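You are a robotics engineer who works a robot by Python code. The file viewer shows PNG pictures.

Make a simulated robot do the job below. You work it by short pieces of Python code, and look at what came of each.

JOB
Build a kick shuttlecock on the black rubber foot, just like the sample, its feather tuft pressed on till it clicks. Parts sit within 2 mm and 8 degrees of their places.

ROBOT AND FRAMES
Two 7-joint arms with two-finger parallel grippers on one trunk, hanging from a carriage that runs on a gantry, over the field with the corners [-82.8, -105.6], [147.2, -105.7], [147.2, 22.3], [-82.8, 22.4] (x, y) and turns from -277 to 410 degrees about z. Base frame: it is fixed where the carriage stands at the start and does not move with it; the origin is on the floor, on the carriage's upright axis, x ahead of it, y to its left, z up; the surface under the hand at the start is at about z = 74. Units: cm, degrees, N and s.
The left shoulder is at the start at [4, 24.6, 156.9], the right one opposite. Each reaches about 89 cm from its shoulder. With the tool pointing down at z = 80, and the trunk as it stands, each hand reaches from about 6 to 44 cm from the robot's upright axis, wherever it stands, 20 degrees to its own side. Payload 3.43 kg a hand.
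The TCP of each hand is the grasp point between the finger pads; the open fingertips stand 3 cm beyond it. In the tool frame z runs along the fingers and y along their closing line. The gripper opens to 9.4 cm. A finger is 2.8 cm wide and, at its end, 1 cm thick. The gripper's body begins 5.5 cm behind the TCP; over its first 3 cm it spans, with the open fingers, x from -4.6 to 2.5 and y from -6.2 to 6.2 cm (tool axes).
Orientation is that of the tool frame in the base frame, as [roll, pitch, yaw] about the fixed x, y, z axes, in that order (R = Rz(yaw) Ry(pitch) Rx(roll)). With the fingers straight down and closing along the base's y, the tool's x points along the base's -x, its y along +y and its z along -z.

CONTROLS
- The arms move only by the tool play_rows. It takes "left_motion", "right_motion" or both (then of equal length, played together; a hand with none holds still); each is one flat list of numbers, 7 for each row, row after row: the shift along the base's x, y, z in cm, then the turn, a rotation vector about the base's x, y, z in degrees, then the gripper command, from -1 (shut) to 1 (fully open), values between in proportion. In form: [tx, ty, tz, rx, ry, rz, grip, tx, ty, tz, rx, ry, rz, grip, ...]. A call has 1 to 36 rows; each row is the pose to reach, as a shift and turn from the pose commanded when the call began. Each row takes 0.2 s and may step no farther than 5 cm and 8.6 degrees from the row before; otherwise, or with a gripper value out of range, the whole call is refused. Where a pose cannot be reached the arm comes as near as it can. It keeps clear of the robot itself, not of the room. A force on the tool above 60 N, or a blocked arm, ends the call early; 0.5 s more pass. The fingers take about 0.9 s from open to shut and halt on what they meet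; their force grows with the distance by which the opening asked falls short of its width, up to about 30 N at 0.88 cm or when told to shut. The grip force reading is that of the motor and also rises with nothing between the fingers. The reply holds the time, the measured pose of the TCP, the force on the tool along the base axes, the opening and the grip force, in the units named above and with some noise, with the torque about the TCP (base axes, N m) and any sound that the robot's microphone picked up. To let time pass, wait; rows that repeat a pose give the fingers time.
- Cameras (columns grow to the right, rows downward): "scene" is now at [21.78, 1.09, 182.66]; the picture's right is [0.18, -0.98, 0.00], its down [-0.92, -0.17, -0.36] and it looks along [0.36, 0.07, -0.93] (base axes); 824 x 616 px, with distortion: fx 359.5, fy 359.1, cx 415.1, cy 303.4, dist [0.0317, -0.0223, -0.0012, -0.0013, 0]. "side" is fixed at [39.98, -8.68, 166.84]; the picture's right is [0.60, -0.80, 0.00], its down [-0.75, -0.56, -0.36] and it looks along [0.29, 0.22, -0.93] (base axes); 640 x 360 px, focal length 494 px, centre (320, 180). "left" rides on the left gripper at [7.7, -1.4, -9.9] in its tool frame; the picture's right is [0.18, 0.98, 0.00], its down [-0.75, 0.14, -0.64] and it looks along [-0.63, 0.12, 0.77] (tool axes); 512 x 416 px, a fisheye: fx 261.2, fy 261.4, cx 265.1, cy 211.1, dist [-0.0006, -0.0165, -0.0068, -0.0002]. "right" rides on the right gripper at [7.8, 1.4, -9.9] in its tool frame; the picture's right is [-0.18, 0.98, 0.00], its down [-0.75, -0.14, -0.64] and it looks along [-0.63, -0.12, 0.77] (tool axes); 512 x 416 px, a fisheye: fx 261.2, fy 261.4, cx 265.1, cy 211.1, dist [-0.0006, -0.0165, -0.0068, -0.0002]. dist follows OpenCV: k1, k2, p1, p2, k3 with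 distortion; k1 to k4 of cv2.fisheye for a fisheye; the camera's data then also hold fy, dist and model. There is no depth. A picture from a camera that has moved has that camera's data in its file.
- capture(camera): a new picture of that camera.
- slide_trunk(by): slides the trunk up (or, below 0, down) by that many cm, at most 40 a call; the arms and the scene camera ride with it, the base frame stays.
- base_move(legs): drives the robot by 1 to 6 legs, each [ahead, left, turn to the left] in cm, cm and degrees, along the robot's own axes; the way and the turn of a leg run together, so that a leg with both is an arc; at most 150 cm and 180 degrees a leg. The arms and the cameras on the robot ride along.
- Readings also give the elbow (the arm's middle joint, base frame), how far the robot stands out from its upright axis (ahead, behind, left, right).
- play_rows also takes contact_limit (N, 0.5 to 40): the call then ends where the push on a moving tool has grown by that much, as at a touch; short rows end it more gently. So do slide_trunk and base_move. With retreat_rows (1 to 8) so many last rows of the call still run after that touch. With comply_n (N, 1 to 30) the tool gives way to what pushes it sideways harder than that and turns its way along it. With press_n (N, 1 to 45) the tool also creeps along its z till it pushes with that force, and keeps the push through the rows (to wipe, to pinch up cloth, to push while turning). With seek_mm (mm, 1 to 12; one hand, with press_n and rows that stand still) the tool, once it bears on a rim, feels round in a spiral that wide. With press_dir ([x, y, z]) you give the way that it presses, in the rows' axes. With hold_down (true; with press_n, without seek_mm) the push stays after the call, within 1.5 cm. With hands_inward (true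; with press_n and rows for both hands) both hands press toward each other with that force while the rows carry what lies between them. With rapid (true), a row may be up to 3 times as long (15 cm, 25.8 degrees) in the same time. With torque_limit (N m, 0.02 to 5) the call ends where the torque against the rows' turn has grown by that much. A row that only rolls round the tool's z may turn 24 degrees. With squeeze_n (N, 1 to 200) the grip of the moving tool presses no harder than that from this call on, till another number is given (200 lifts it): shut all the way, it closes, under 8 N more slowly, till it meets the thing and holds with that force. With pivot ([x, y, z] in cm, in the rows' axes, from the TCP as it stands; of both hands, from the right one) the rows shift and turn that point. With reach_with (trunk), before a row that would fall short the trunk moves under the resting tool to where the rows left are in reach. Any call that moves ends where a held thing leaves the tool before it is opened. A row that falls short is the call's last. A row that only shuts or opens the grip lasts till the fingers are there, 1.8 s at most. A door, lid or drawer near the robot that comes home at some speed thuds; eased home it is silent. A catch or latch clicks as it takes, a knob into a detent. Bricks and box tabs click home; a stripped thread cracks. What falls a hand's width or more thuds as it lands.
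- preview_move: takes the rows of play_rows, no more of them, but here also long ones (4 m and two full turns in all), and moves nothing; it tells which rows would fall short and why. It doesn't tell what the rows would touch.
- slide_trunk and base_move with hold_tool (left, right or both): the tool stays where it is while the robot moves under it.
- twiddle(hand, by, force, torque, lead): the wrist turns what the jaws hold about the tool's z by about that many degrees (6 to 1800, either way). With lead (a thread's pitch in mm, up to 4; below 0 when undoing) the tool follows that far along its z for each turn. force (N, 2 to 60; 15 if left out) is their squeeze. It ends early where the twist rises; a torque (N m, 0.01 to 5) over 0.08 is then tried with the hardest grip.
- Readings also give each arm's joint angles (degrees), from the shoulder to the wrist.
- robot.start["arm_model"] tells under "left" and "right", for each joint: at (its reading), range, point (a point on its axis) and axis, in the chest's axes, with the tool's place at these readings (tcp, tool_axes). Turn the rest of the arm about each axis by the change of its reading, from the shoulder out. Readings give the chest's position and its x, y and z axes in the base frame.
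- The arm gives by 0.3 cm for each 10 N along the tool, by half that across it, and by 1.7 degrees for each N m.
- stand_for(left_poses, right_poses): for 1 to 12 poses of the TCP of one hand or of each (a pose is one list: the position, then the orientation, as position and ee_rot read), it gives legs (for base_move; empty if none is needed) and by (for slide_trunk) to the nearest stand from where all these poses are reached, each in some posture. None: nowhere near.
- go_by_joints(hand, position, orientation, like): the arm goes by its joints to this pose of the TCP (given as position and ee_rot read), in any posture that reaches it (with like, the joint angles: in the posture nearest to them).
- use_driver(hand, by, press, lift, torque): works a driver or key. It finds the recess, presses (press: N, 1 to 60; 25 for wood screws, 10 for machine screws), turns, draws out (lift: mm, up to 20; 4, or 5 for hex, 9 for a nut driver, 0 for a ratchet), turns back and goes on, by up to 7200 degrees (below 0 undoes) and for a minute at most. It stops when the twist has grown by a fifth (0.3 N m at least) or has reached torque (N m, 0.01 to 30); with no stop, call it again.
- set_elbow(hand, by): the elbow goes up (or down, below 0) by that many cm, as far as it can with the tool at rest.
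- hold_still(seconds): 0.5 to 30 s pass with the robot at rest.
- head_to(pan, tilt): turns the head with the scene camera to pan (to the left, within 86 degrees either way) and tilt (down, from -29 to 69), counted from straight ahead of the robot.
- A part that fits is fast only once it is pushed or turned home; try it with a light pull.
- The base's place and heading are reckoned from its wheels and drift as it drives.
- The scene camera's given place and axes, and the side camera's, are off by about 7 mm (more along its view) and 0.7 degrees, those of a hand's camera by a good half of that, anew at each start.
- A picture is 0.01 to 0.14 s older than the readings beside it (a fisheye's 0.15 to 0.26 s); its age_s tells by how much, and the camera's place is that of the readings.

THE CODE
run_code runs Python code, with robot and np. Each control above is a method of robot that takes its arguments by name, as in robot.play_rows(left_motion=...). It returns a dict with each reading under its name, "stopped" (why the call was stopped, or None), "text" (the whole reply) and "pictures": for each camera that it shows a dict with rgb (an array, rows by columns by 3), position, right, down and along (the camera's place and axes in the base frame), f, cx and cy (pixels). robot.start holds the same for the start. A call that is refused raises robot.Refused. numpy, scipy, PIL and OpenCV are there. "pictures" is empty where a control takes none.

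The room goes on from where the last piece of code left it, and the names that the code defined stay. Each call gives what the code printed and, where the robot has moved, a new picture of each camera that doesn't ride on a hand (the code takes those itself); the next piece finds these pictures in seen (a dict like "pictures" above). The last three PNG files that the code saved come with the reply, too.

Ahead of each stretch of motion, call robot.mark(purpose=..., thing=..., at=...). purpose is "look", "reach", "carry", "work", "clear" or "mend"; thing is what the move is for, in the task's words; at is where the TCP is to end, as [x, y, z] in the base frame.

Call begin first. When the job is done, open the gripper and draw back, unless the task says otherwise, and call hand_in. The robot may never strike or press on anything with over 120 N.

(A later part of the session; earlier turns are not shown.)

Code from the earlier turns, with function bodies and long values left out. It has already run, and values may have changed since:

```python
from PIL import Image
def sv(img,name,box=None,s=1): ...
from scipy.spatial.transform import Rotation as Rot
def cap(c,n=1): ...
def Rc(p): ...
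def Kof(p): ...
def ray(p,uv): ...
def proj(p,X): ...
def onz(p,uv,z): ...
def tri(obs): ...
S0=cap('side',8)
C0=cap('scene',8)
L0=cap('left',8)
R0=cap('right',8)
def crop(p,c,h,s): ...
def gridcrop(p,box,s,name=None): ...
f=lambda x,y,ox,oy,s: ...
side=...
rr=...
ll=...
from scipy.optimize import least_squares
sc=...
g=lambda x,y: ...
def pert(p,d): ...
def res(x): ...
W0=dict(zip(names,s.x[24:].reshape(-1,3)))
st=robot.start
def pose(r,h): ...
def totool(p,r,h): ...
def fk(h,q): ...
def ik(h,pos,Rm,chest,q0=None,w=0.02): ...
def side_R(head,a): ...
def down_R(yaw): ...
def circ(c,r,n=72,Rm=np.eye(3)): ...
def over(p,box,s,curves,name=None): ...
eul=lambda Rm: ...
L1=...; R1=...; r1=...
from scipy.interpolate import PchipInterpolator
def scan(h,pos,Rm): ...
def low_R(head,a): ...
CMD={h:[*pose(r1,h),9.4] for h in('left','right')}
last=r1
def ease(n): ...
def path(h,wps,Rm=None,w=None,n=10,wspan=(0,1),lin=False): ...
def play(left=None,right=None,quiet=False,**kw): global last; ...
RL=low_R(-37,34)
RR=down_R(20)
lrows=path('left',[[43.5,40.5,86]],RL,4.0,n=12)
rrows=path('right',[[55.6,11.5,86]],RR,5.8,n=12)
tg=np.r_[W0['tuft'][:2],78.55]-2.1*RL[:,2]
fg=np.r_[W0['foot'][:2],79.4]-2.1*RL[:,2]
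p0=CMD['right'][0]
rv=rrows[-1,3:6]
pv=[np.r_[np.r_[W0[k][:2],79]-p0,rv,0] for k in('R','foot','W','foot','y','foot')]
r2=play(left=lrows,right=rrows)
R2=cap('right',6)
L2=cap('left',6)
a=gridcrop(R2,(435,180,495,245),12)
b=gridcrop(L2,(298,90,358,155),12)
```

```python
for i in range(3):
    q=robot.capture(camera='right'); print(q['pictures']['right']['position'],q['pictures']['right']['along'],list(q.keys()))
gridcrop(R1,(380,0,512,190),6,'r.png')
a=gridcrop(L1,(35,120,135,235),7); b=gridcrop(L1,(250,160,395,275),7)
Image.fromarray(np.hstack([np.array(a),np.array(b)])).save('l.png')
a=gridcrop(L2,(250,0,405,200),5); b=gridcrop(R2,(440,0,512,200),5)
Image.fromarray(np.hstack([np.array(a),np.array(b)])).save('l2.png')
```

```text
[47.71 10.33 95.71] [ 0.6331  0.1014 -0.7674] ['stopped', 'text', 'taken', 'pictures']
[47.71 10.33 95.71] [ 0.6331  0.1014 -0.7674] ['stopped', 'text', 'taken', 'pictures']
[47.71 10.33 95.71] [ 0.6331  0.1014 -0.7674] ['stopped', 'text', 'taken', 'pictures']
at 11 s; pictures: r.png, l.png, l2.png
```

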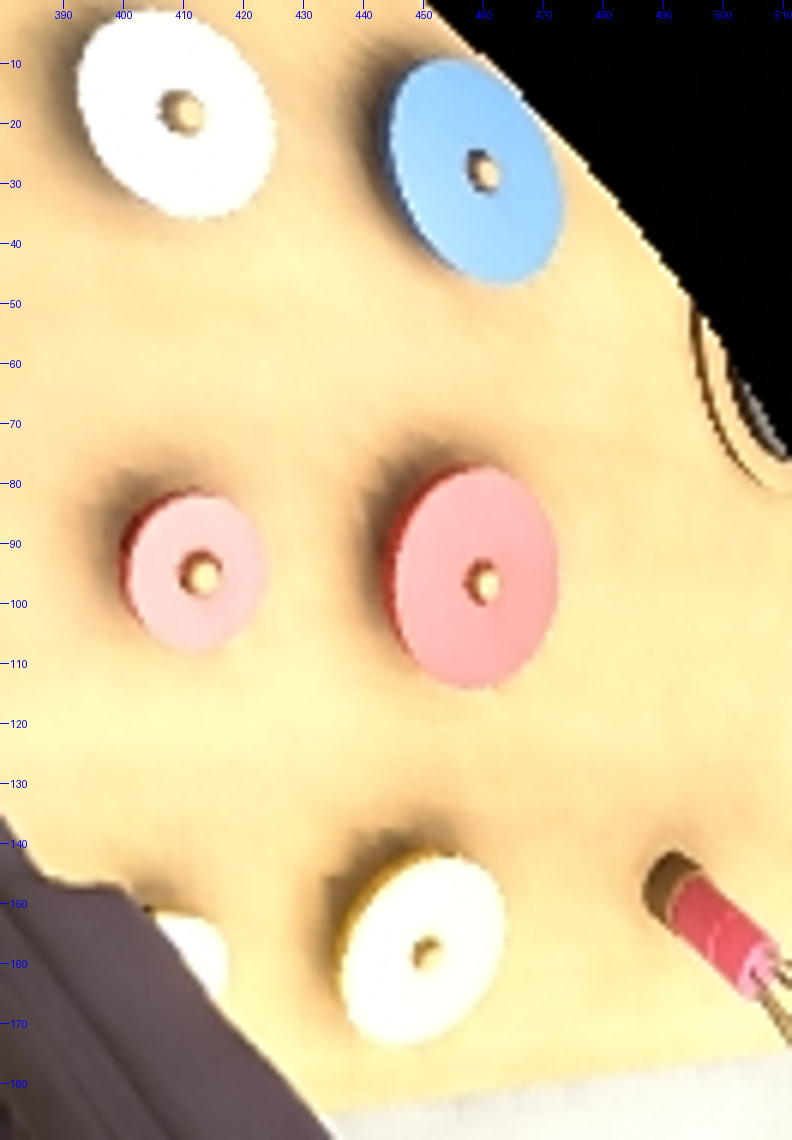

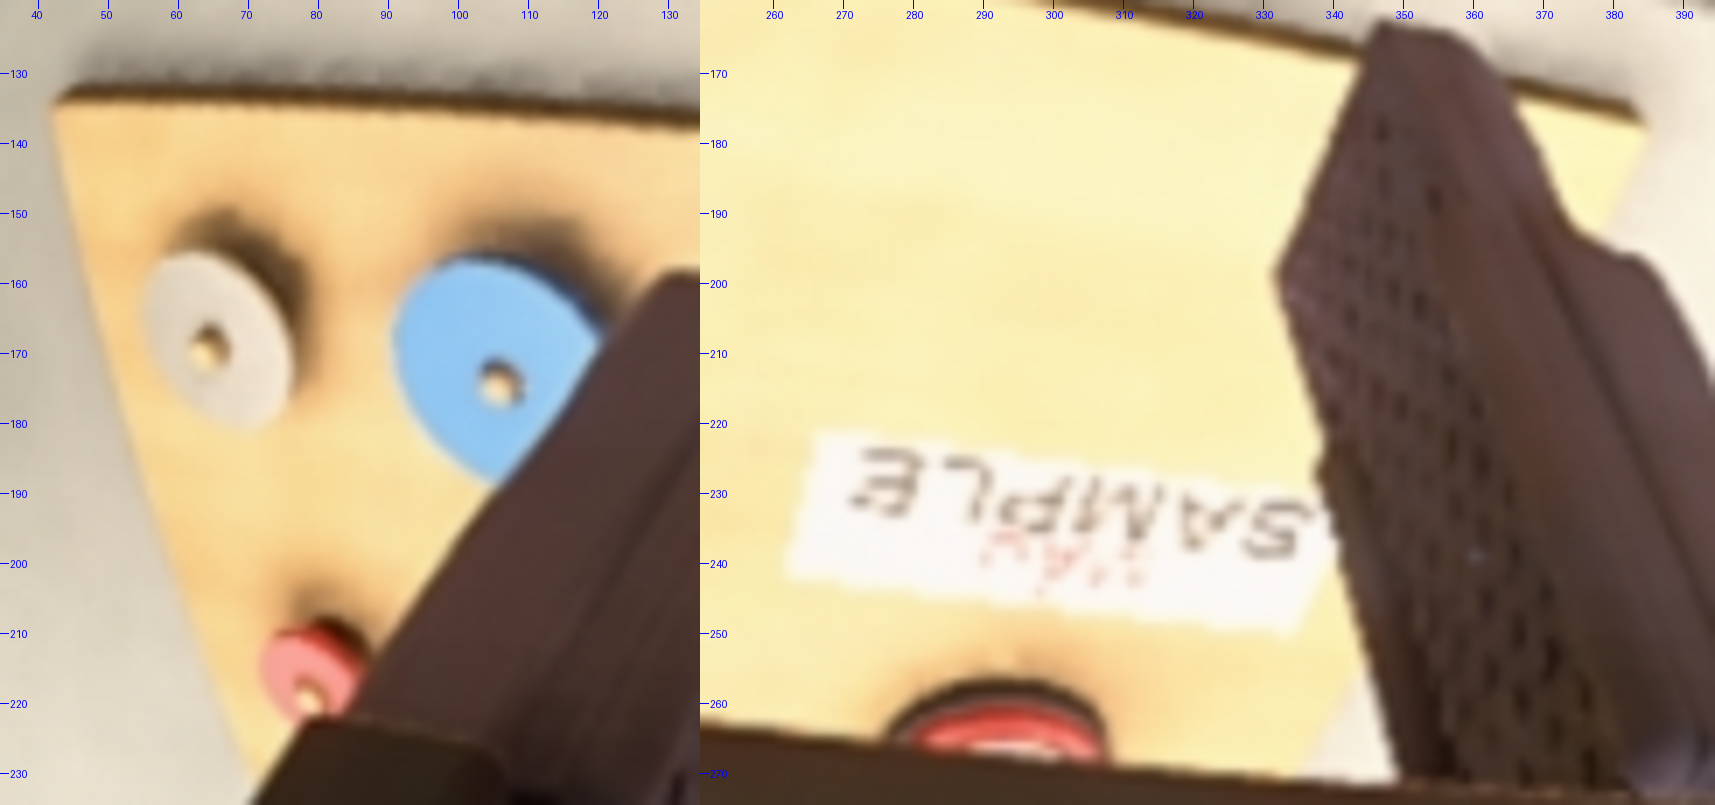

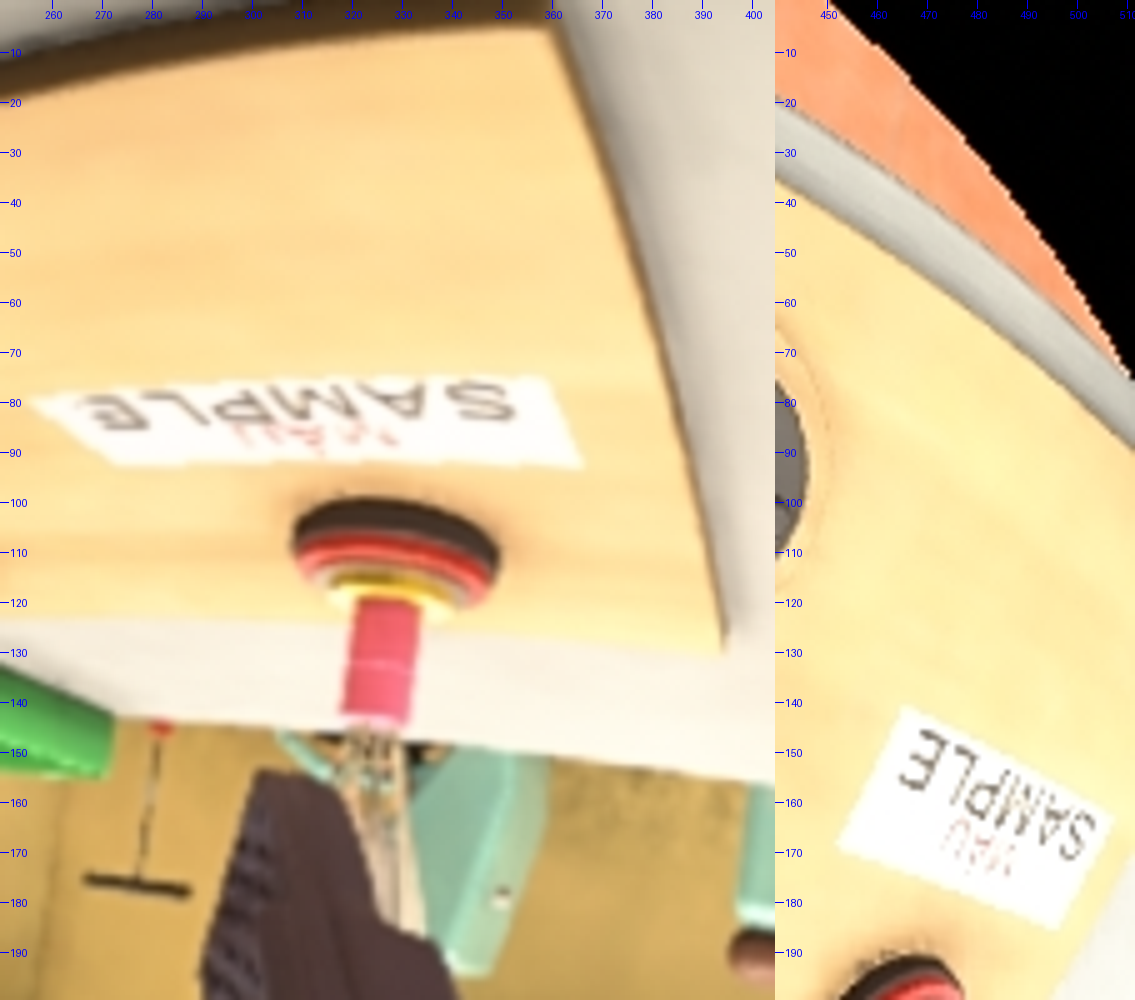

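```python
MP={'right':np.array([7.8,1.4,-9.9]),'left':np.array([7.7,-1.4,-9.9])}
def orth(M):
    u,_,v=np.linalg.svd(M); return u@v
MR={'right':orth(sum(pose(r,'right')[1].T@Rc(p) for p,r in[(R0,st),(R1,r1),(R2,r2)])),'left':orth(sum(pose(r,'left')[1].T@Rc(p) for p,r in[(L0,st),(L1,r1),(L2,r2)]))}
for h,l in(('right',[(R0,st),(R1,r1),(R2,r2)]),('left',[(L0,st),(L1,r1),(L2,r2)])):
    ps=np.array([totool(p,r,h)['position'] for p,r in l]); print(h,ps.round(2).tolist())
    MP[h]=(MP[h]*2+ps.mean(0))/3
def tcp_of(p,h):
    Rm=orth(Rc(p))@MR[h].T; return p['position']-Rm@MP[h],Rm
def mount(p,h,d,dv=None):
    t,Rm=tcp_of(p,h); q=dict(p)
    if dv is not None: t=t+dv[:3]; Rm=Rot.from_rotvec(np.radians(dv[3:])).as_matrix()@Rm
    q['position']=t+Rm@(MP[h]+d[:3]); q['right'],q['down'],q['along']=(Rm@Rot.from_rotvec(np.radians(d[3:])).as_matrix()@MR[h]).T; return q
def toolcam(h,d):
    q=dict(R0); q['position']=MP[h]+d[:3]; q['right'],q['down'],q['along']=(Rot.from_rotvec(np.radians(d[3:])).as_matrix()@MR[h]).T; return q
g=lambda x,y:f(x,y,380,0,6)
oR1={'W':g(186,114),'B':g(486,173),'r':g(203,575),'R':g(486,583),'Y':g(430,955),'tuft':g(760,971)}
g=lambda x,y:f(x,y,180,0,5)
oR2={'W':g(185,88),'B':g(654,156),'r':g(128,598),'R':g(541,654),'Y':g(450,1040),'pin':g(1299,521),'stop':(478.2,229.3),'l1':(464.8,140.5),'l2':(451.6,168.6),'l3':(507.6,162.6),'l4':(496,185.6)}
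g=lambda x,y:f(x,y,35,120,7)
oL1={'W':g(206,354),'B':g(498,389),'r':g(308,699),'c1':g(51,105),'pin':(195.6,211.4),'l1':(266.3,220.8),'l2':(261.5,242),'l4':(334.5,250.3),'c2':(385,177.6)}
g=lambda x,y:f(x,y,80,55,7)
oL2={'pin':g(670,362),'tuft':g(1091,581),'B':g(270,326),'R':g(579,411),'W':g(150,365),'stop':(324.3,144.2),'l1':(255.6,79),'l2':(272,92.3),'l3':(358.3,74.8),'l4':(366.2,93.3),'c2':(358.7,5.2),'c3':(394,130)}
VIEWS=[('right',R0,rr,0,.5),('left',L0,ll,0,.5),('right',R1,oR1,1,.3),('left',L1,oL1,1,.5),('right',R2,oR2,1,.3),('left',L2,oL2,1,.5)]
FC={'right':[((179,154.7),1,-1,9.42),((193.7,192),-1,-1,9.42),((352.5,126),1,1,9.42),((353,169.5),-1,1,9.42),((208.9,147.6),1,-1,5.78),((222,187.3),-1,-1,5.78),((319.5,129.4),1,1,5.78)],
    'left':[((174.6,135.5),1,-1,9.4),((174.6,177.5),-1,-1,9.4),((346.3,162.4),1,1,9.4),((331,198.7),-1,1,9.4),((223,140.6),1,-1,4.01),((300.8,153.6),1,1,4.01),((289.5,194),-1,1,4.01)]}
def BA():
    global HE,WP,FG,DV,SC
    names=sorted(k for k in set(side)|set(sc) if k!='foot'); nv=len(VIEWS)
    X0=np.array([W0.get(k,np.array([68.1,43.6,75.4])) for k in names])
    def res(x):
        he={'right':x[:6],'left':x[6:12]}; ds=x[12:18]; dc=x[18:24]; dr=x[24:27]; fg=x[27:30]; dv=x[30:30+6*nv].reshape(nv,6); X=x[30+6*nv:].reshape(-1,3)
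        Xo=X@Rot.from_euler('z',dr[2],degrees=True).as_matrix().T+np.r_[dr[:2],0]
        r=[x[:3]/.4,x[3:6]/.4,x[6:9]/.4,x[9:12]/.4,ds/.6,dc/.6,dr/[.3,.3,.2],(fg-[1.4,0,3])/[.05,.3,.1],(dv/([.03]*3+[.08]*3)).ravel()]
        def e(q,o,XX,sg):
            ks=[j for j,k in enumerate(names) if k in o]; return ((proj(q,XX[ks])-np.array([o[names[j]] for j in ks]))/sg).ravel()
        r+=[e(pert(S0,ds),side,Xo,.4),e(pert(C0,dc),sc,Xo,.4)]
        for i,(h,p,o,ep,sg) in enumerate(VIEWS): r.append(e(mount(p,h,he[h],dv[i]),o,X if ep else Xo,sg))
        for h in FC:
            q=toolcam(h,he[h]); r.append(((proj(q,[[a*fg[0],b*(w/2+fg[1]),fg[2]] for _,a,b,w in FC[h]])-np.array([c[0] for c in FC[h]]))/.6).ravel())
        return np.concatenate(r)
    s=least_squares(res,np.r_[np.zeros(27),1.4,0,3,np.zeros(6*nv),X0.ravel()],loss='soft_l1'); x=s.x
    HE={'right':x[:6],'left':x[6:12]}; FG=x[27:30]; DV=x[30:30+6*nv].reshape(nv,6); WP=dict(zip(names,x[30+6*nv:].reshape(-1,3))); SC=x[12:27]
    print('cost',s.cost,len(s.fun)); print(x[:24].reshape(4,6).round(2),x[24:30].round(2)); print(DV.round(2))
    for k in names: print(k,WP[k].round(2))
    print(s.fun[-28:].round(1))
BA()
```

```text
right [[7.67, 1.34, -9.99], [7.84, 1.35, -9.83], [7.66, 1.5, -9.73]]
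left [[7.66, -1.51, -9.94], [7.5, -1.67, -9.9], [7.82, -1.41, -9.6]]
cost 46.976332769311064 280
[[-0.9  -0.32  0.27 -0.09 -0.29 -0.17]
 [-0.32  0.44  0.36 -0.17 -0.05  0.27]
 [ 0.79  0.28  0.15 -0.22  0.57  0.03]
 [ 0.18  0.22  0.23  0.2  -0.07  0.42]] [-0.04 -0.07  0.06  1.35  0.08  2.99]
[[-0.    0.01  0.    0.04  0.01 -0.  ]
 [ 0.   -0.01 -0.01 -0.05  0.01 -0.05]
 [ 0.   -0.    0.   -0.    0.01  0.  ]
 [ 0.    0.06 -0.02  0.04  0.04  0.08]
 [ 0.01 -0.08 -0.01 -0.01 -0.03 -0.05]
 [-0.02  0.    0.05 -0.03 -0.06 -0.01]]
B [48.19 13.3  76.29]
R [56.18 13.3  76.26]
W [48.2   6.8  76.19]
Y [64.12 13.25 76.28]
c1 [44.32  2.39 74.67]
c2 [44.34 44.19 74.68]
c3 [68.83 44.16 74.65]
c4 [69.07  2.37 74.81]
l1 [52.93 32.23 74.73]
l2 [56.5  32.2  74.84]
l3 [52.8  42.24 74.81]
l4 [56.46 42.28 74.9 ]
pin [50.19 24.28 77.9 ]
r [56.17  6.78 76.3 ]
stop [60.69 37.19 79.37]
tuft [63.66 22.31 78.48]
y [64.27  6.83 75.84]
[-0.4 -0.1  0.8  1.1  0.2 -0.9  0.  -1.9  0.1  0.5  0.5  0.8 -0.2 -0.2
 -0.7 -0.4 -0.1 -0.9 -0.   0.2  0.5  1.6  0.6  0.8  0.  -0.3 -0.4 -1.6]
at 11 s; pictures: none, as the robot has not moved
```

```python
from scipy.ndimage import map_coordinates, gaussian_filter1d
def cal(p,h): return mount(p,h,HE[h])
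def edges(p,c,r,z_top,th,Rm=np.eye(3),rng=2.5,n=72,amask=None,minG=6):
    # silhouette of a short cylinder: far half on the top circle, near half on the bottom one
    img=p['rgb'].astype(float); out=[]
    v=Rm.T@(p['position']-np.array([c[0],c[1],z_top]))
    for a in np.linspace(0,2*np.pi,n,endpoint=False):
        e=np.array([np.cos(a),np.sin(a),0]); near=(v-r*e)@e>0
        if amask is not None and not amask(np.degrees(a),near): continue
        cc=np.array([c[0],c[1],z_top])-(Rm[:,2]*th if near else 0)
        t=np.array([-e[1],e[0],0]); U=proj(p,[cc+r*Rm@e,cc+r*Rm@e+.02*Rm@t,cc+(r+.02)*Rm@e])
        tt=U[1]-U[0]; nn=np.array([tt[1],-tt[0]]); nn/=np.linalg.norm(nn); nn*=np.sign(nn@(U[2]-U[0]))
        s=np.arange(-rng-1,rng+1.01,.1); tt/=np.linalg.norm(tt)
        Q=U[0]+s[:,None]*nn
        if Q.min()<1 or Q[:,0].max()>img.shape[1]-2 or Q[:,1].max()>img.shape[0]-2: continue
        pr=np.mean([[map_coordinates(img[...,k],[(Q+o*tt)[:,1],(Q+o*tt)[:,0]],order=1) for k in range(3)] for o in(-.7,0,.7)],0)
        G=np.linalg.norm(gaussian_filter1d(pr,5,axis=1,order=1),axis=0)*10; m=np.abs(s)<=rng; i=np.argmax(G*m)
        if G[i]<minG or abs(s[i])>rng-.15: continue
        out.append((U[0]+s[i]*nn,nn,a,near))
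    return out
def fitcyl(ps,c,r,z,th,free='xyzrt',it=3,rng=2.5,amask=None,Rm=np.eye(3),verbose=True):
    x=np.array([c[0],c[1],z,r,th],float); idx=['xyzrt'.index(k) for k in free]
    for _ in range(it):
        E=[edges(p,x[:2],x[3],x[2],x[4],Rm,rng=rng,amask=amask) for p in ps]
        def res(y):
            xx=x.copy(); xx[idx]=y; o=[]
            for p,e in zip(ps,E):
                if not e: continue
                a=np.array([k[2] for k in e]); nr=np.array([k[3] for k in e])
                X=xx[:3]+(np.c_[xx[3]*np.cos(a),xx[3]*np.sin(a),-xx[4]*nr])@Rm.T
                o.append(((proj(p,X)-np.array([k[0] for k in e]))*np.array([k[1] for k in e])).sum(1))
            return np.concatenate(o)
        s=least_squares(res,x[idx],loss='cauchy',f_scale=.3); x[idx]=s.x; rng=max(1.5,rng*.6)
    if verbose: print(x.round(3),'n',[len(e) for e in E],'med',np.median(abs(s.fun)).round(2))
    return x
R1c=mount(R1,'right',HE['right'],DV[2]);R2c=mount(R2,'right',HE['right'],DV[4]);L1c=mount(L1,'left',HE['left'],DV[3]);L2c=mount(L2,'left',HE['left'],DV[5])
CY={}
for k,r_,th in[('R',2.2,.3),('B',2.2,.3),('r',1.4,.3),('Y',2.2,.3),('W',1.9,.1)]:
    print(k,end=' '); CY[k]=fitcyl([R1c,R2c]+([L1c] if k=='W' else []),WP[k],r_,76.1,th)
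print('foot',end=' '); CY['foot']=fitcyl([L1c,R2c,L2c],WP['pin'],2.3,75.5,.4)
cv=[]
for k,x in CY.items(): cv+=[circ(x[:3],x[3]),circ(x[:3]-[0,0,x[4]],x[3],24)]
cv+=[circ(WP['pin'],.3,12),circ([*WP['pin'][:2],CY['foot'][2]],.3,12),circ(WP['tuft'],.7,16),circ(WP['tuft']-[0,0,2.7],.7,16)]
over(R2c,(180,0,460,235),5,cv,'r.png'); over(L2c,(80,55,270,160),7,cv,'l.png')
```

```text
R [ 5.6174e+01  1.3294e+01  7.6137e+01  2.1960e+00 -1.4000e-02] n [72, 72] med 0.1
B [ 4.8174e+01  1.3321e+01  7.6121e+01  2.2030e+00 -1.7000e-02] n [68, 65] med 0.1
r [5.6161e+01 6.7870e+00 7.6192e+01 1.3840e+00 4.1000e-02] n [72, 72] med 0.1
Y [6.4163e+01 1.3267e+01 7.6165e+01 2.2090e+00 4.9000e-02] n [72, 72] med 0.1
W [4.8171e+01 6.8070e+00 7.5959e+01 1.8200e+00 1.4000e-02] n [60, 52, 72] med 0.2
foot [50.186 24.265 75.561  2.446  0.38 ] n [72, 72, 70] med 0.2
at 11 s; pictures: r.png, l.png
```

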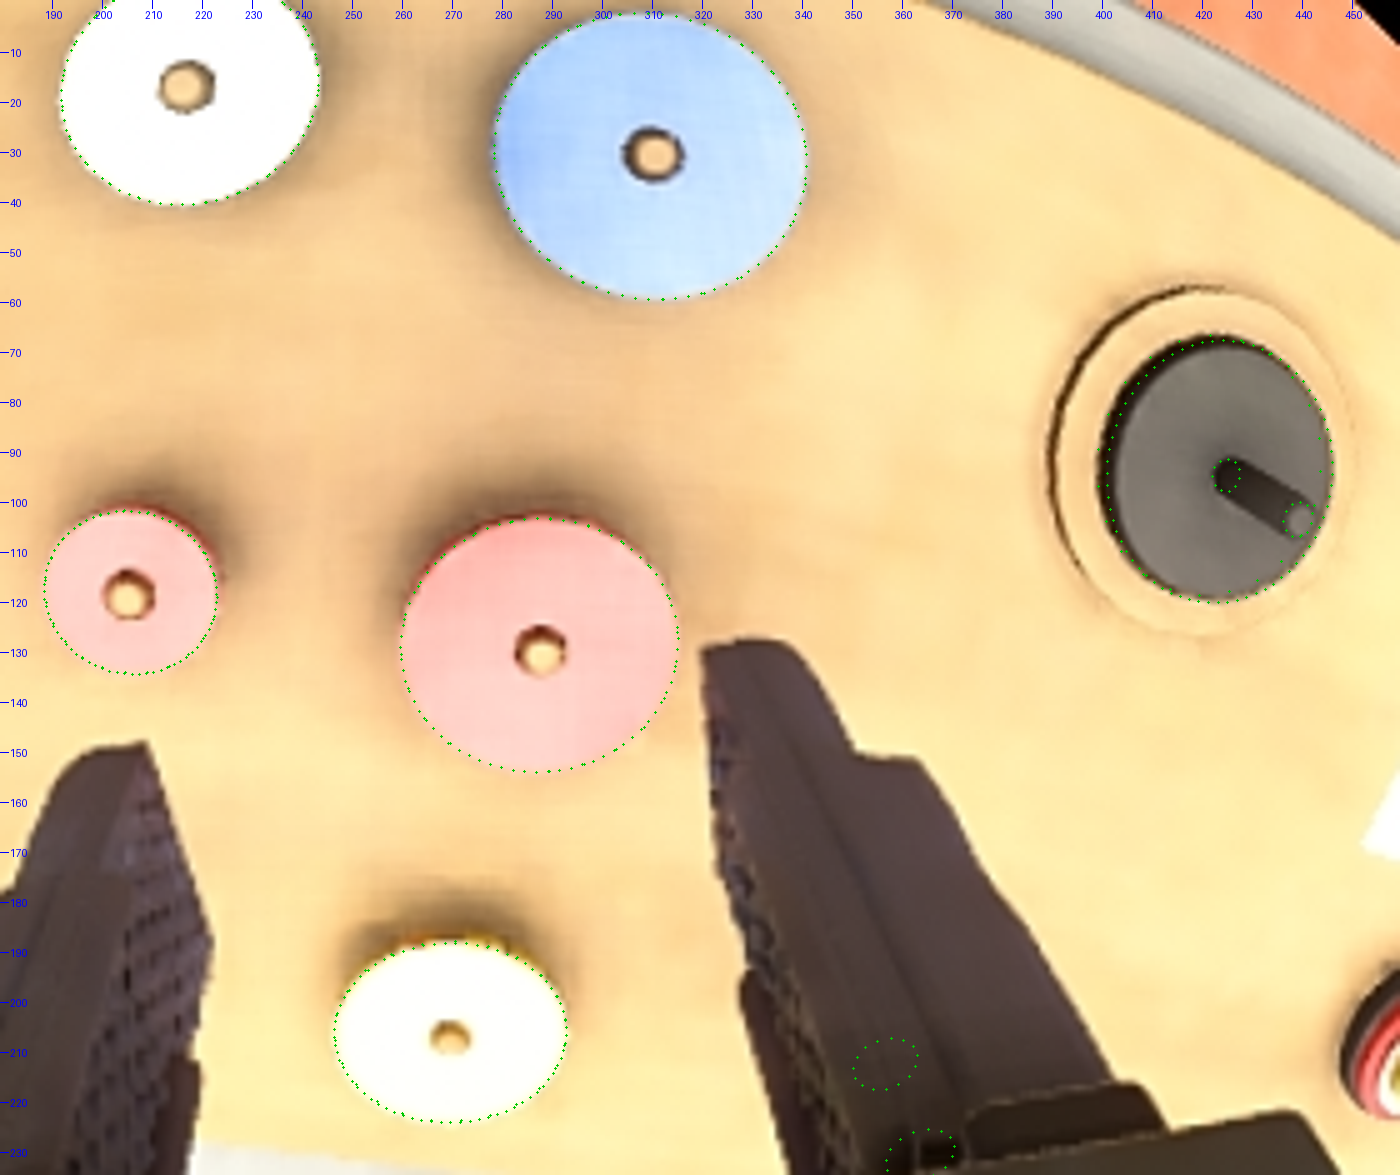

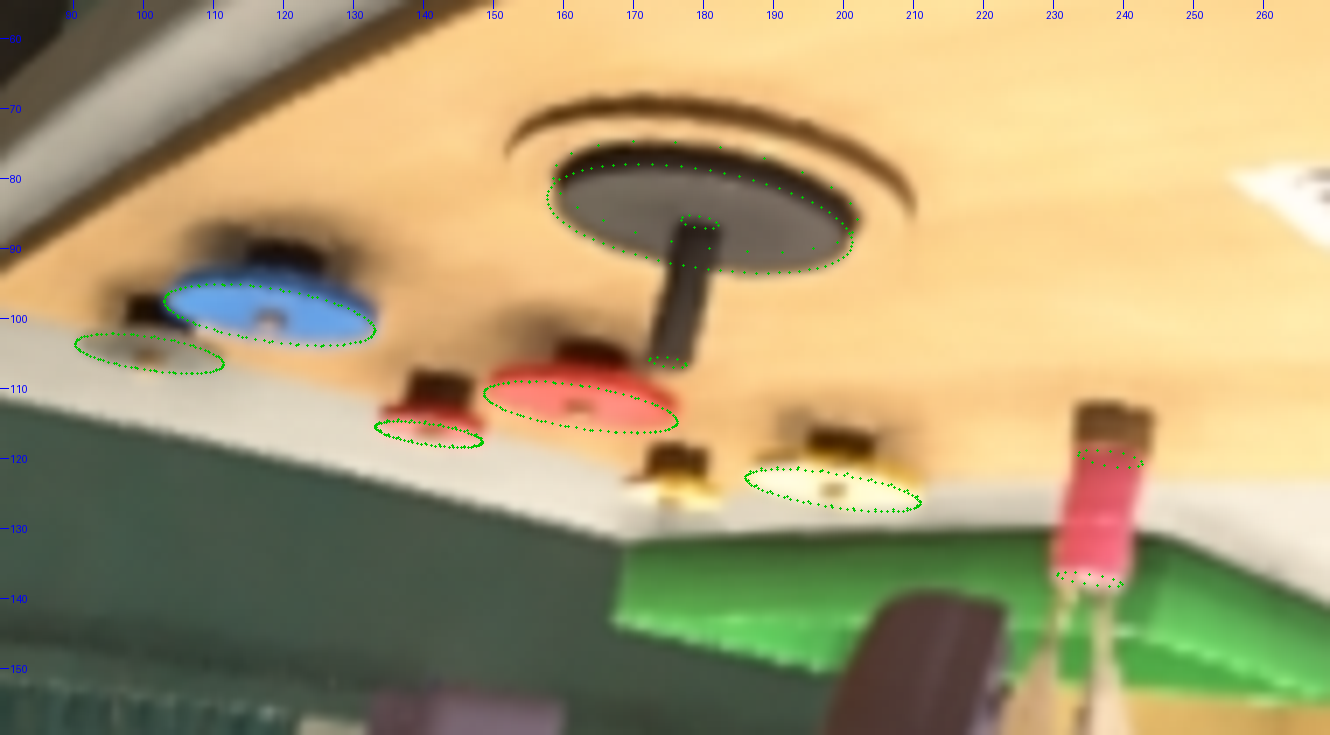

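```python
np.set_printoptions(suppress=True,precision=3)
def sync(h,p):
    t,Rm=tcp_of(p,h); print('cmd',CMD[h][0],'cam',t,'rot diff',Rot.from_matrix(Rm@CMD[h][1].T).as_rotvec(degrees=True)); CMD[h][0]=t; CMD[h][1]=Rm
sync('right',R2); sync('left',L2)
gR=np.r_[CY['R'][:2],78.55]
robot.mark(purpose='reach',thing='large red disc',at=gR.tolist())
r3=play(right=path('right',[gR+[0,0,2.5],gR],RR,5.6,n=6))
R3=cap('right',4); L3=cap('left',4); print(tcp_of(R3,'right'))
R3c=cal(R3,'right')
x=fitcyl([R3c],CY['R'][:2],2.2,76.14,0,free='xyz')
over(R3c,(170,90,370,230),5,[circ(CY['R'][:3],2.2),circ(CY['R'][:3],.4,16)],'r.png'); gridcrop(L3,(80,55,270,160),6,'l.png')
```

```text
cmd [55.6 11.5 86. ] cam [55.502 11.628 85.827] rot diff [-0.247 -0.044 -0.036]
cmd [43.5 40.5 86. ] cam [43.708 40.453 85.65 ] rot diff [-0.28   0.184 -0.015]
t: 12.4
right_position: [56.27, 13.1, 78.7]
right_ee_rot: [179.7, -0.2, -160.1]
right_contact_force: [0.7, 0.1, -0.2]
right_ft_torque: [0.0, 0.01, 0.01]
right_gripper_width: 5.62
right_finger_force: 0.1
(array([56.179, 13.162, 78.688]), array([[-0.94 , -0.342, -0.002],
       [-0.342,  0.94 ,  0.003],
       [ 0.   ,  0.003, -1.   ]]))
[56.13  13.427 76.318  2.2    0.   ] n [72] med 0.12
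at 12 s; pictures: scene, side, r.png, l.png
```

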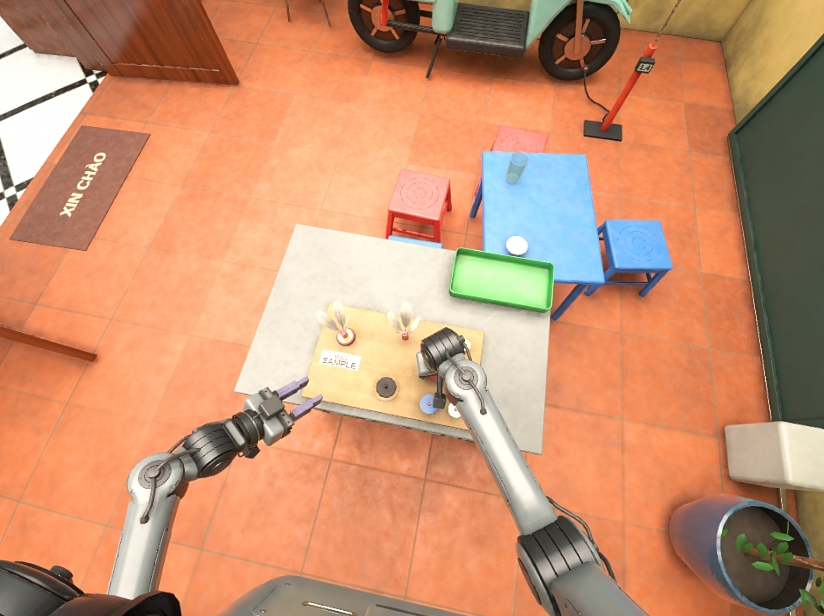

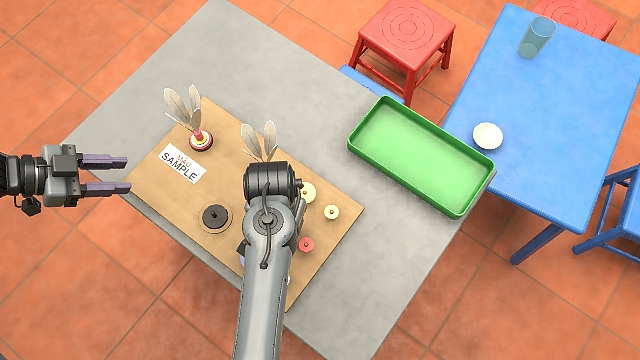

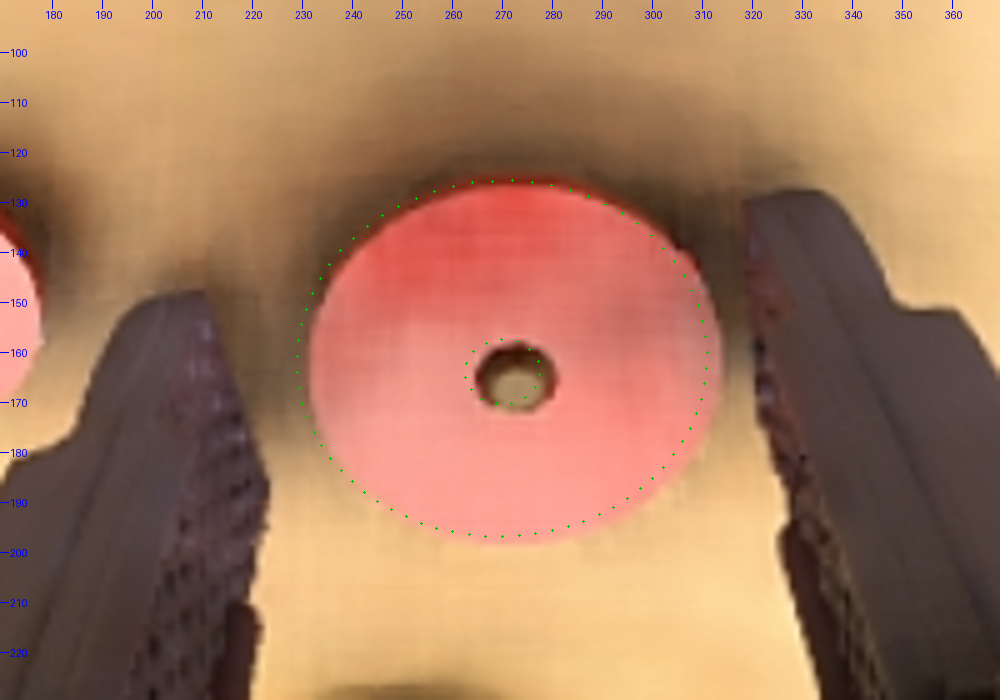

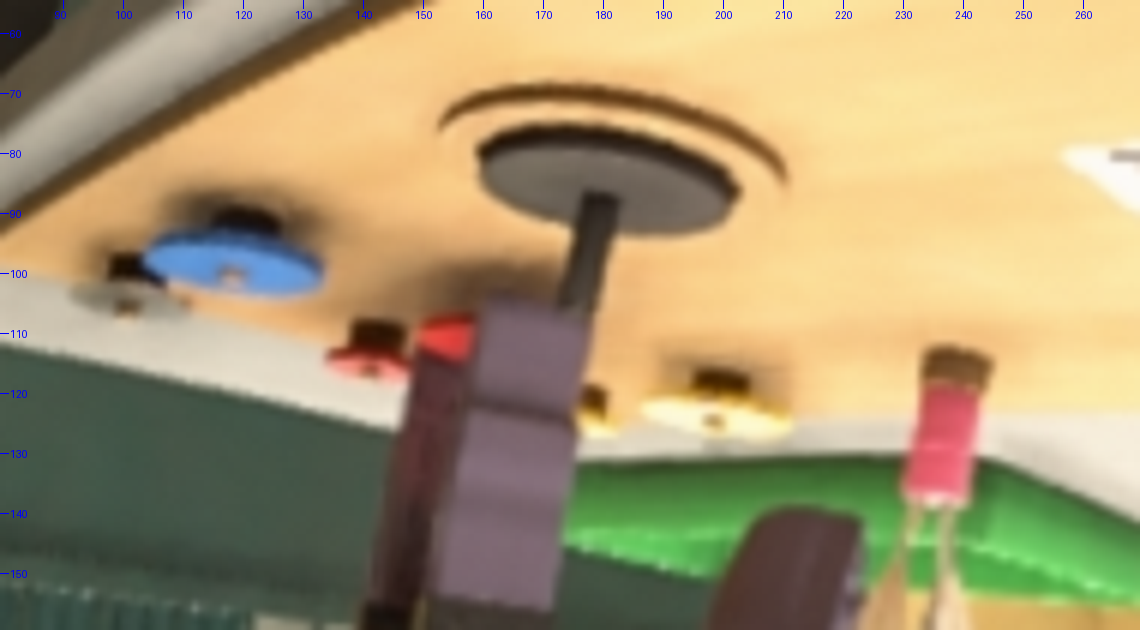

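```python
# go back to the pure chain of commanded poses (the camera's pose is noisy too)
CMD['right'][0]=CMD['right'][0]+np.array([0.098,-0.128,0.173]); CMD['right'][1]=Rot.from_rotvec([.247,.044,.036],degrees=True).as_matrix()@CMD['right'][1]
CMD['left'][0]=np.array([43.5,40.5,86.]); CMD['left'][1]=RL.copy()
C3=[CMD['right'][0].copy(),CMD['right'][1].copy()]
def intool(p,h):
    q=toolcam(h,HE[h]); q['rgb']=p['rgb']; return q
Fz=np.diag([-1.,1,-1])
def disc_in_tool(p,r,z=2.4,xy=(0,0),free='xyz',amask=None,rng=4):
    # frame: tool frame turned so that z is up (x=-tool x, y=tool y)
    q=intool(p,'right'); q['position']=Fz@q['position']
    for k in('right','down','along'): q[k]=Fz@q[k]
    return fitcyl([q],xy,r,-z,0,free=free,rng=rng,amask=amask,it=4),q
d,_=disc_in_tool(R3,2.2,2.37,(0.04,0.26))
tgt=CMD['right'][0]+CMD['right'][1]@Fz@np.array([d[0],d[1],0])
robot.mark(purpose='reach',thing='large red disc',at=tgt.tolist())
rows=path('right',[tgt],None,5.0,n=1); rows=np.vstack([rows,np.r_[rows[0,:6],-1],np.r_[rows[0,:6],-1]])
r=play(right=rows,squeeze_n=15)
R4=cap('right',4); C4=[CMD['right'][0].copy(),CMD['right'][1].copy()]; r4=r
d4,q=disc_in_tool(R4,2.2,2.37); over(q,(170,90,370,230),5,[circ(d4[:3],2.2),circ(d4[:3],.4,16)],'r.png')
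```

```text
[ 0.045  0.258 -2.369  2.2    0.   ] n [72] med 0.11
t: 13.9
right_position: [56.12, 13.45, 78.61]
right_ee_rot: [179.7, -0.2, -160.1]
right_contact_force: [0.5, 0.3, 0.2]
right_mean force: [-0.04, 0.44, -0.22]
right_ft_torque: [0.01, 0.0, 0.01]
right_gripper_width: 4.03
right_finger_force: 12.2
[ 0.007  0.    -2.388  2.2    0.   ] n [62] med 0.18
at 14 s; pictures: scene, side, r.png
```

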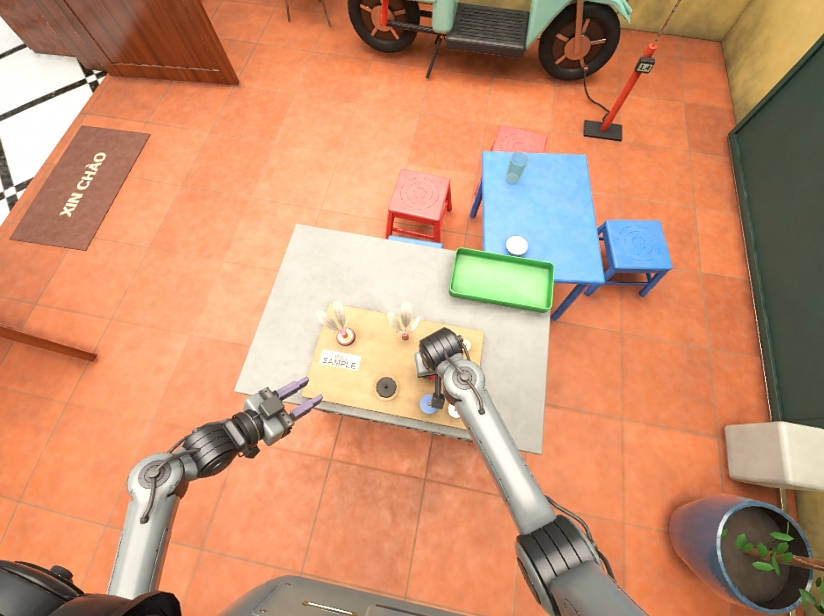

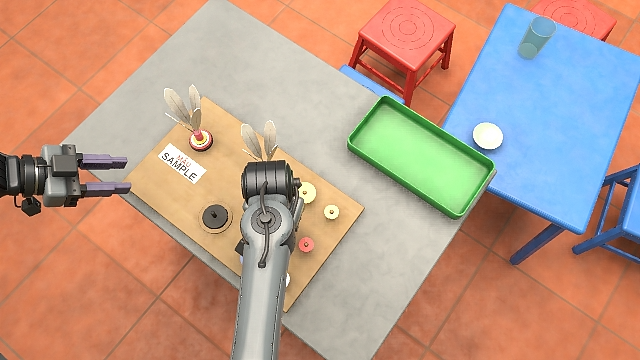

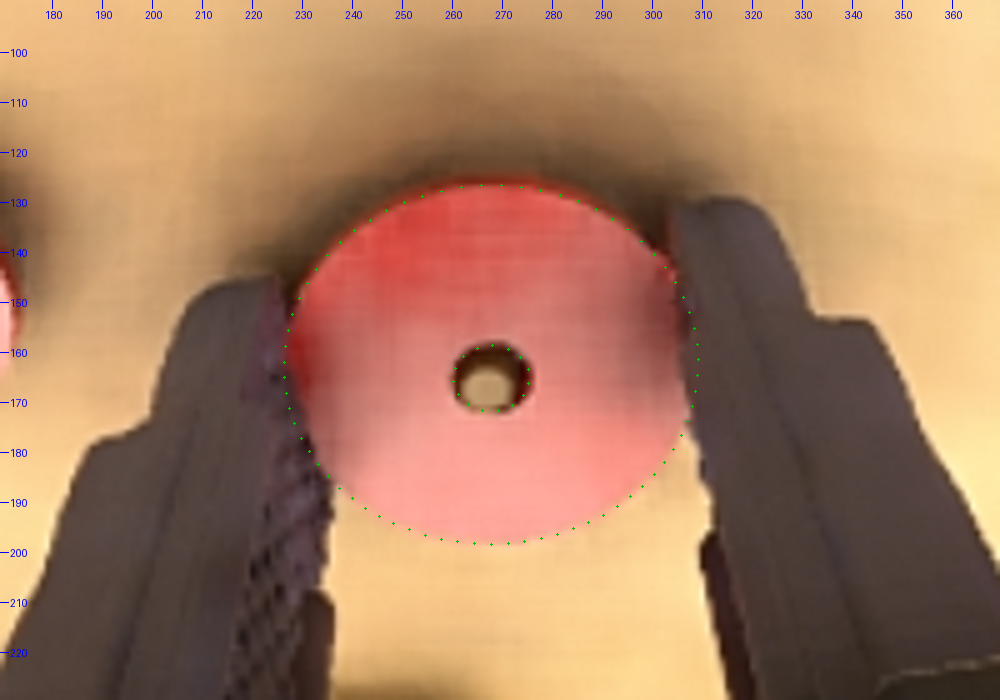

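```python
print(CMD['right'][0])
PIN=np.array([50.22,24.35,78.09])
p0=CMD['right'][0].copy(); hov=np.r_[PIN[:2],81.8]
robot.mark(purpose='carry',thing='large red disc',at=[50.22,24.35,78.9])
rows=path('right',[p0+[0,0,1.5],[54.6,16,82.6],[50.9,23,83],hov],None,0,n=10)
r5=play(right=rows); C5=[CMD['right'][0].copy(),CMD['right'][1].copy()]
R5=cap('right',6); L5=cap('left',6)
d5,q=disc_in_tool(R5,2.2,2.39,rng=2)
over(q,(170,60,370,230),5,[circ(d5[:3],2.2),circ(d5[:3],.4,16)],'r.png'); gridcrop(L5,(120,55,250,160),8,'l.png')
```

```text
[56.227 13.423 78.724]
t: 17.5
right_position: [50.24, 24.34, 81.61]
right_ee_rot: [179.6, 0.1, -160.1]
right_contact_force: [-0.6, -0.3, -0.9]
right_ft_torque: [-0.02, 0.0, 0.01]
right_gripper_width: 4.04
right_finger_force: 14.4
[ 0.017 -0.006 -2.377  2.2    0.   ] n [53] med 0.11
at 17 s; pictures: scene, side, r.png, l.png
```

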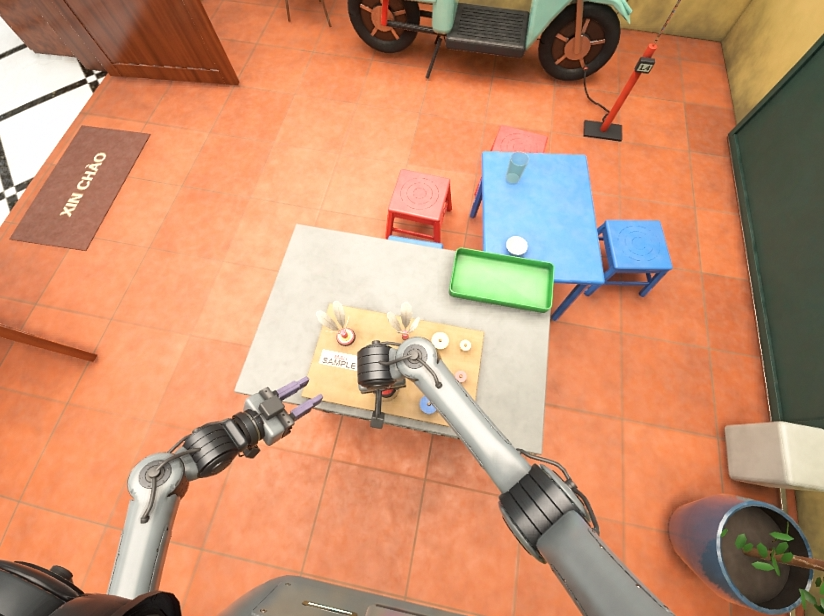

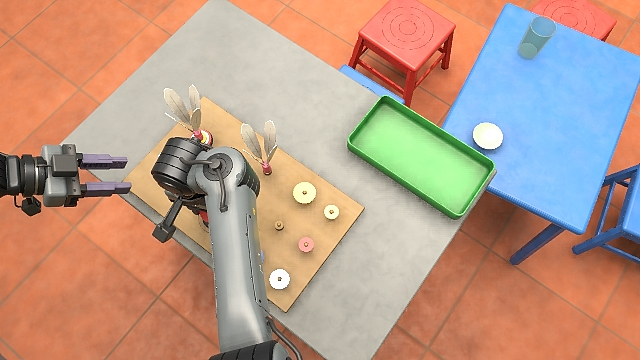

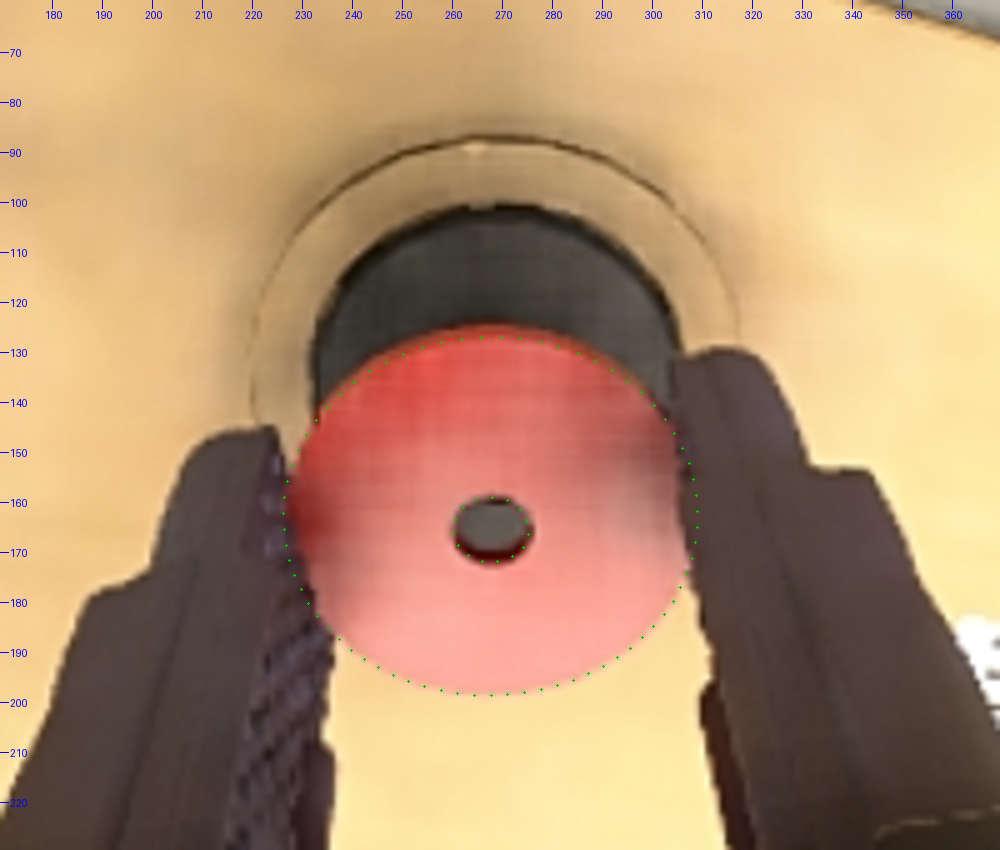

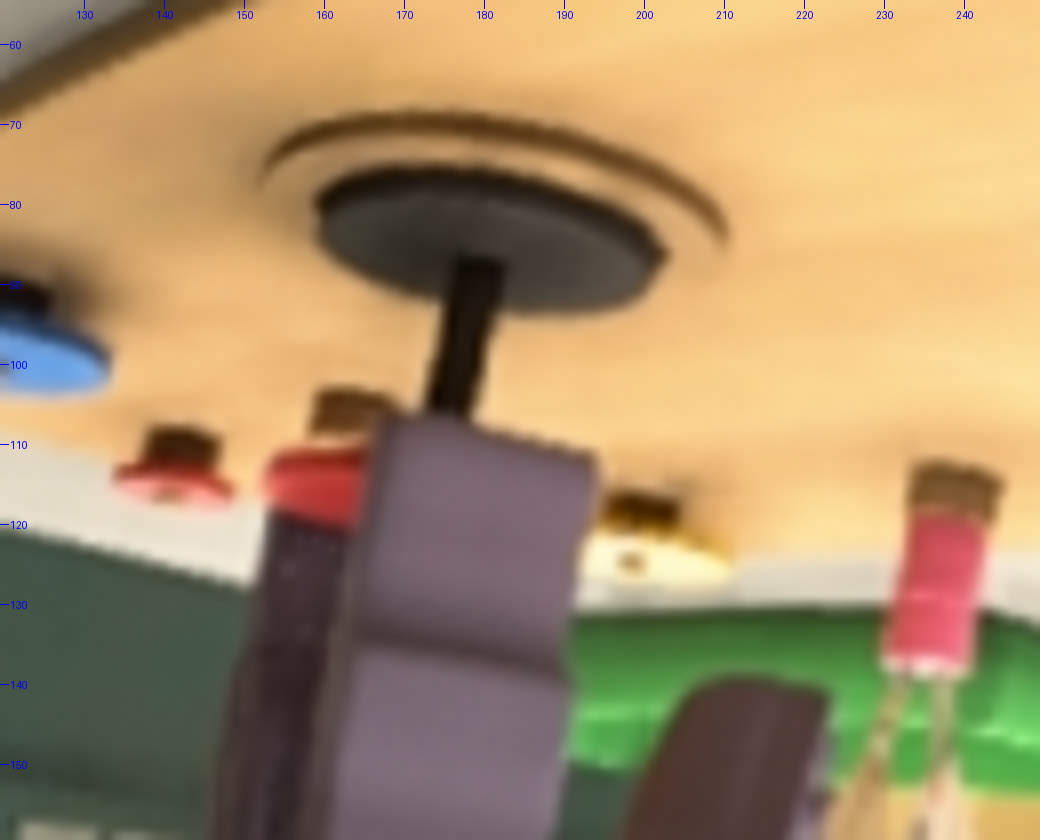

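```python
def camAt(p,h,t,Rm):
    d=HE[h]; q=dict(p); q['position']=t+Rm@(MP[h]+d[:3]); q['right'],q['down'],q['along']=(Rm@Rot.from_rotvec(np.radians(d[3:])).as_matrix()@MR[h]).T; return q
R5c=camAt(R5,'right',*C5); R2k=camAt(R2,'right',np.array([55.6,11.5,86.]),RR)
print(Rot.from_matrix(C5[1]@RR.T).as_rotvec(degrees=True), tcp_of(R5,'right')[0])
am=lambda a,near: 115<a<285
for fr in('xy','xyz','xyr'):
    x=fitcyl([R5c],PIN,2.446,75.75,.38,free=fr,amask=am)
x2=fitcyl([R2k],PIN,2.446,75.75,.38,free='xy')
xx=fitcyl([R2k,R5c],PIN,2.446,75.75,.38,free='xyzr',amask=am)
print('disc',C5[0]+C5[1]@Fz@d5[:3])
print('left cam: hole/disc edge', proj(cal(L5,'left'),[[50.19,24.28,77.9]]))
over(R5c,(200,70,340,210),7,[circ(x[:3],x[3]),circ(x[:3]-[0,0,.38],x[3])],'r.png')
```

```text
[0.247 0.044 0.036] [50.044 24.319 81.53 ]
[50.196 24.495 75.75   2.446  0.38 ] n [32] med 0.27
[50.107 24.474 76.135  2.446  0.38 ] n [32] med 0.13
[50.272 24.511 75.75   2.506  0.38 ] n [32] med 0.13
[50.233 24.288 75.75   2.446  0.38 ] n [72] med 0.2
[50.346 24.526 75.481  2.528  0.38 ] n [33, 32] med 0.28
disc [50.237 24.361 79.423]
left cam: hole/disc edge [[174.362 106.922]]
at 17 s; pictures: r.png
```

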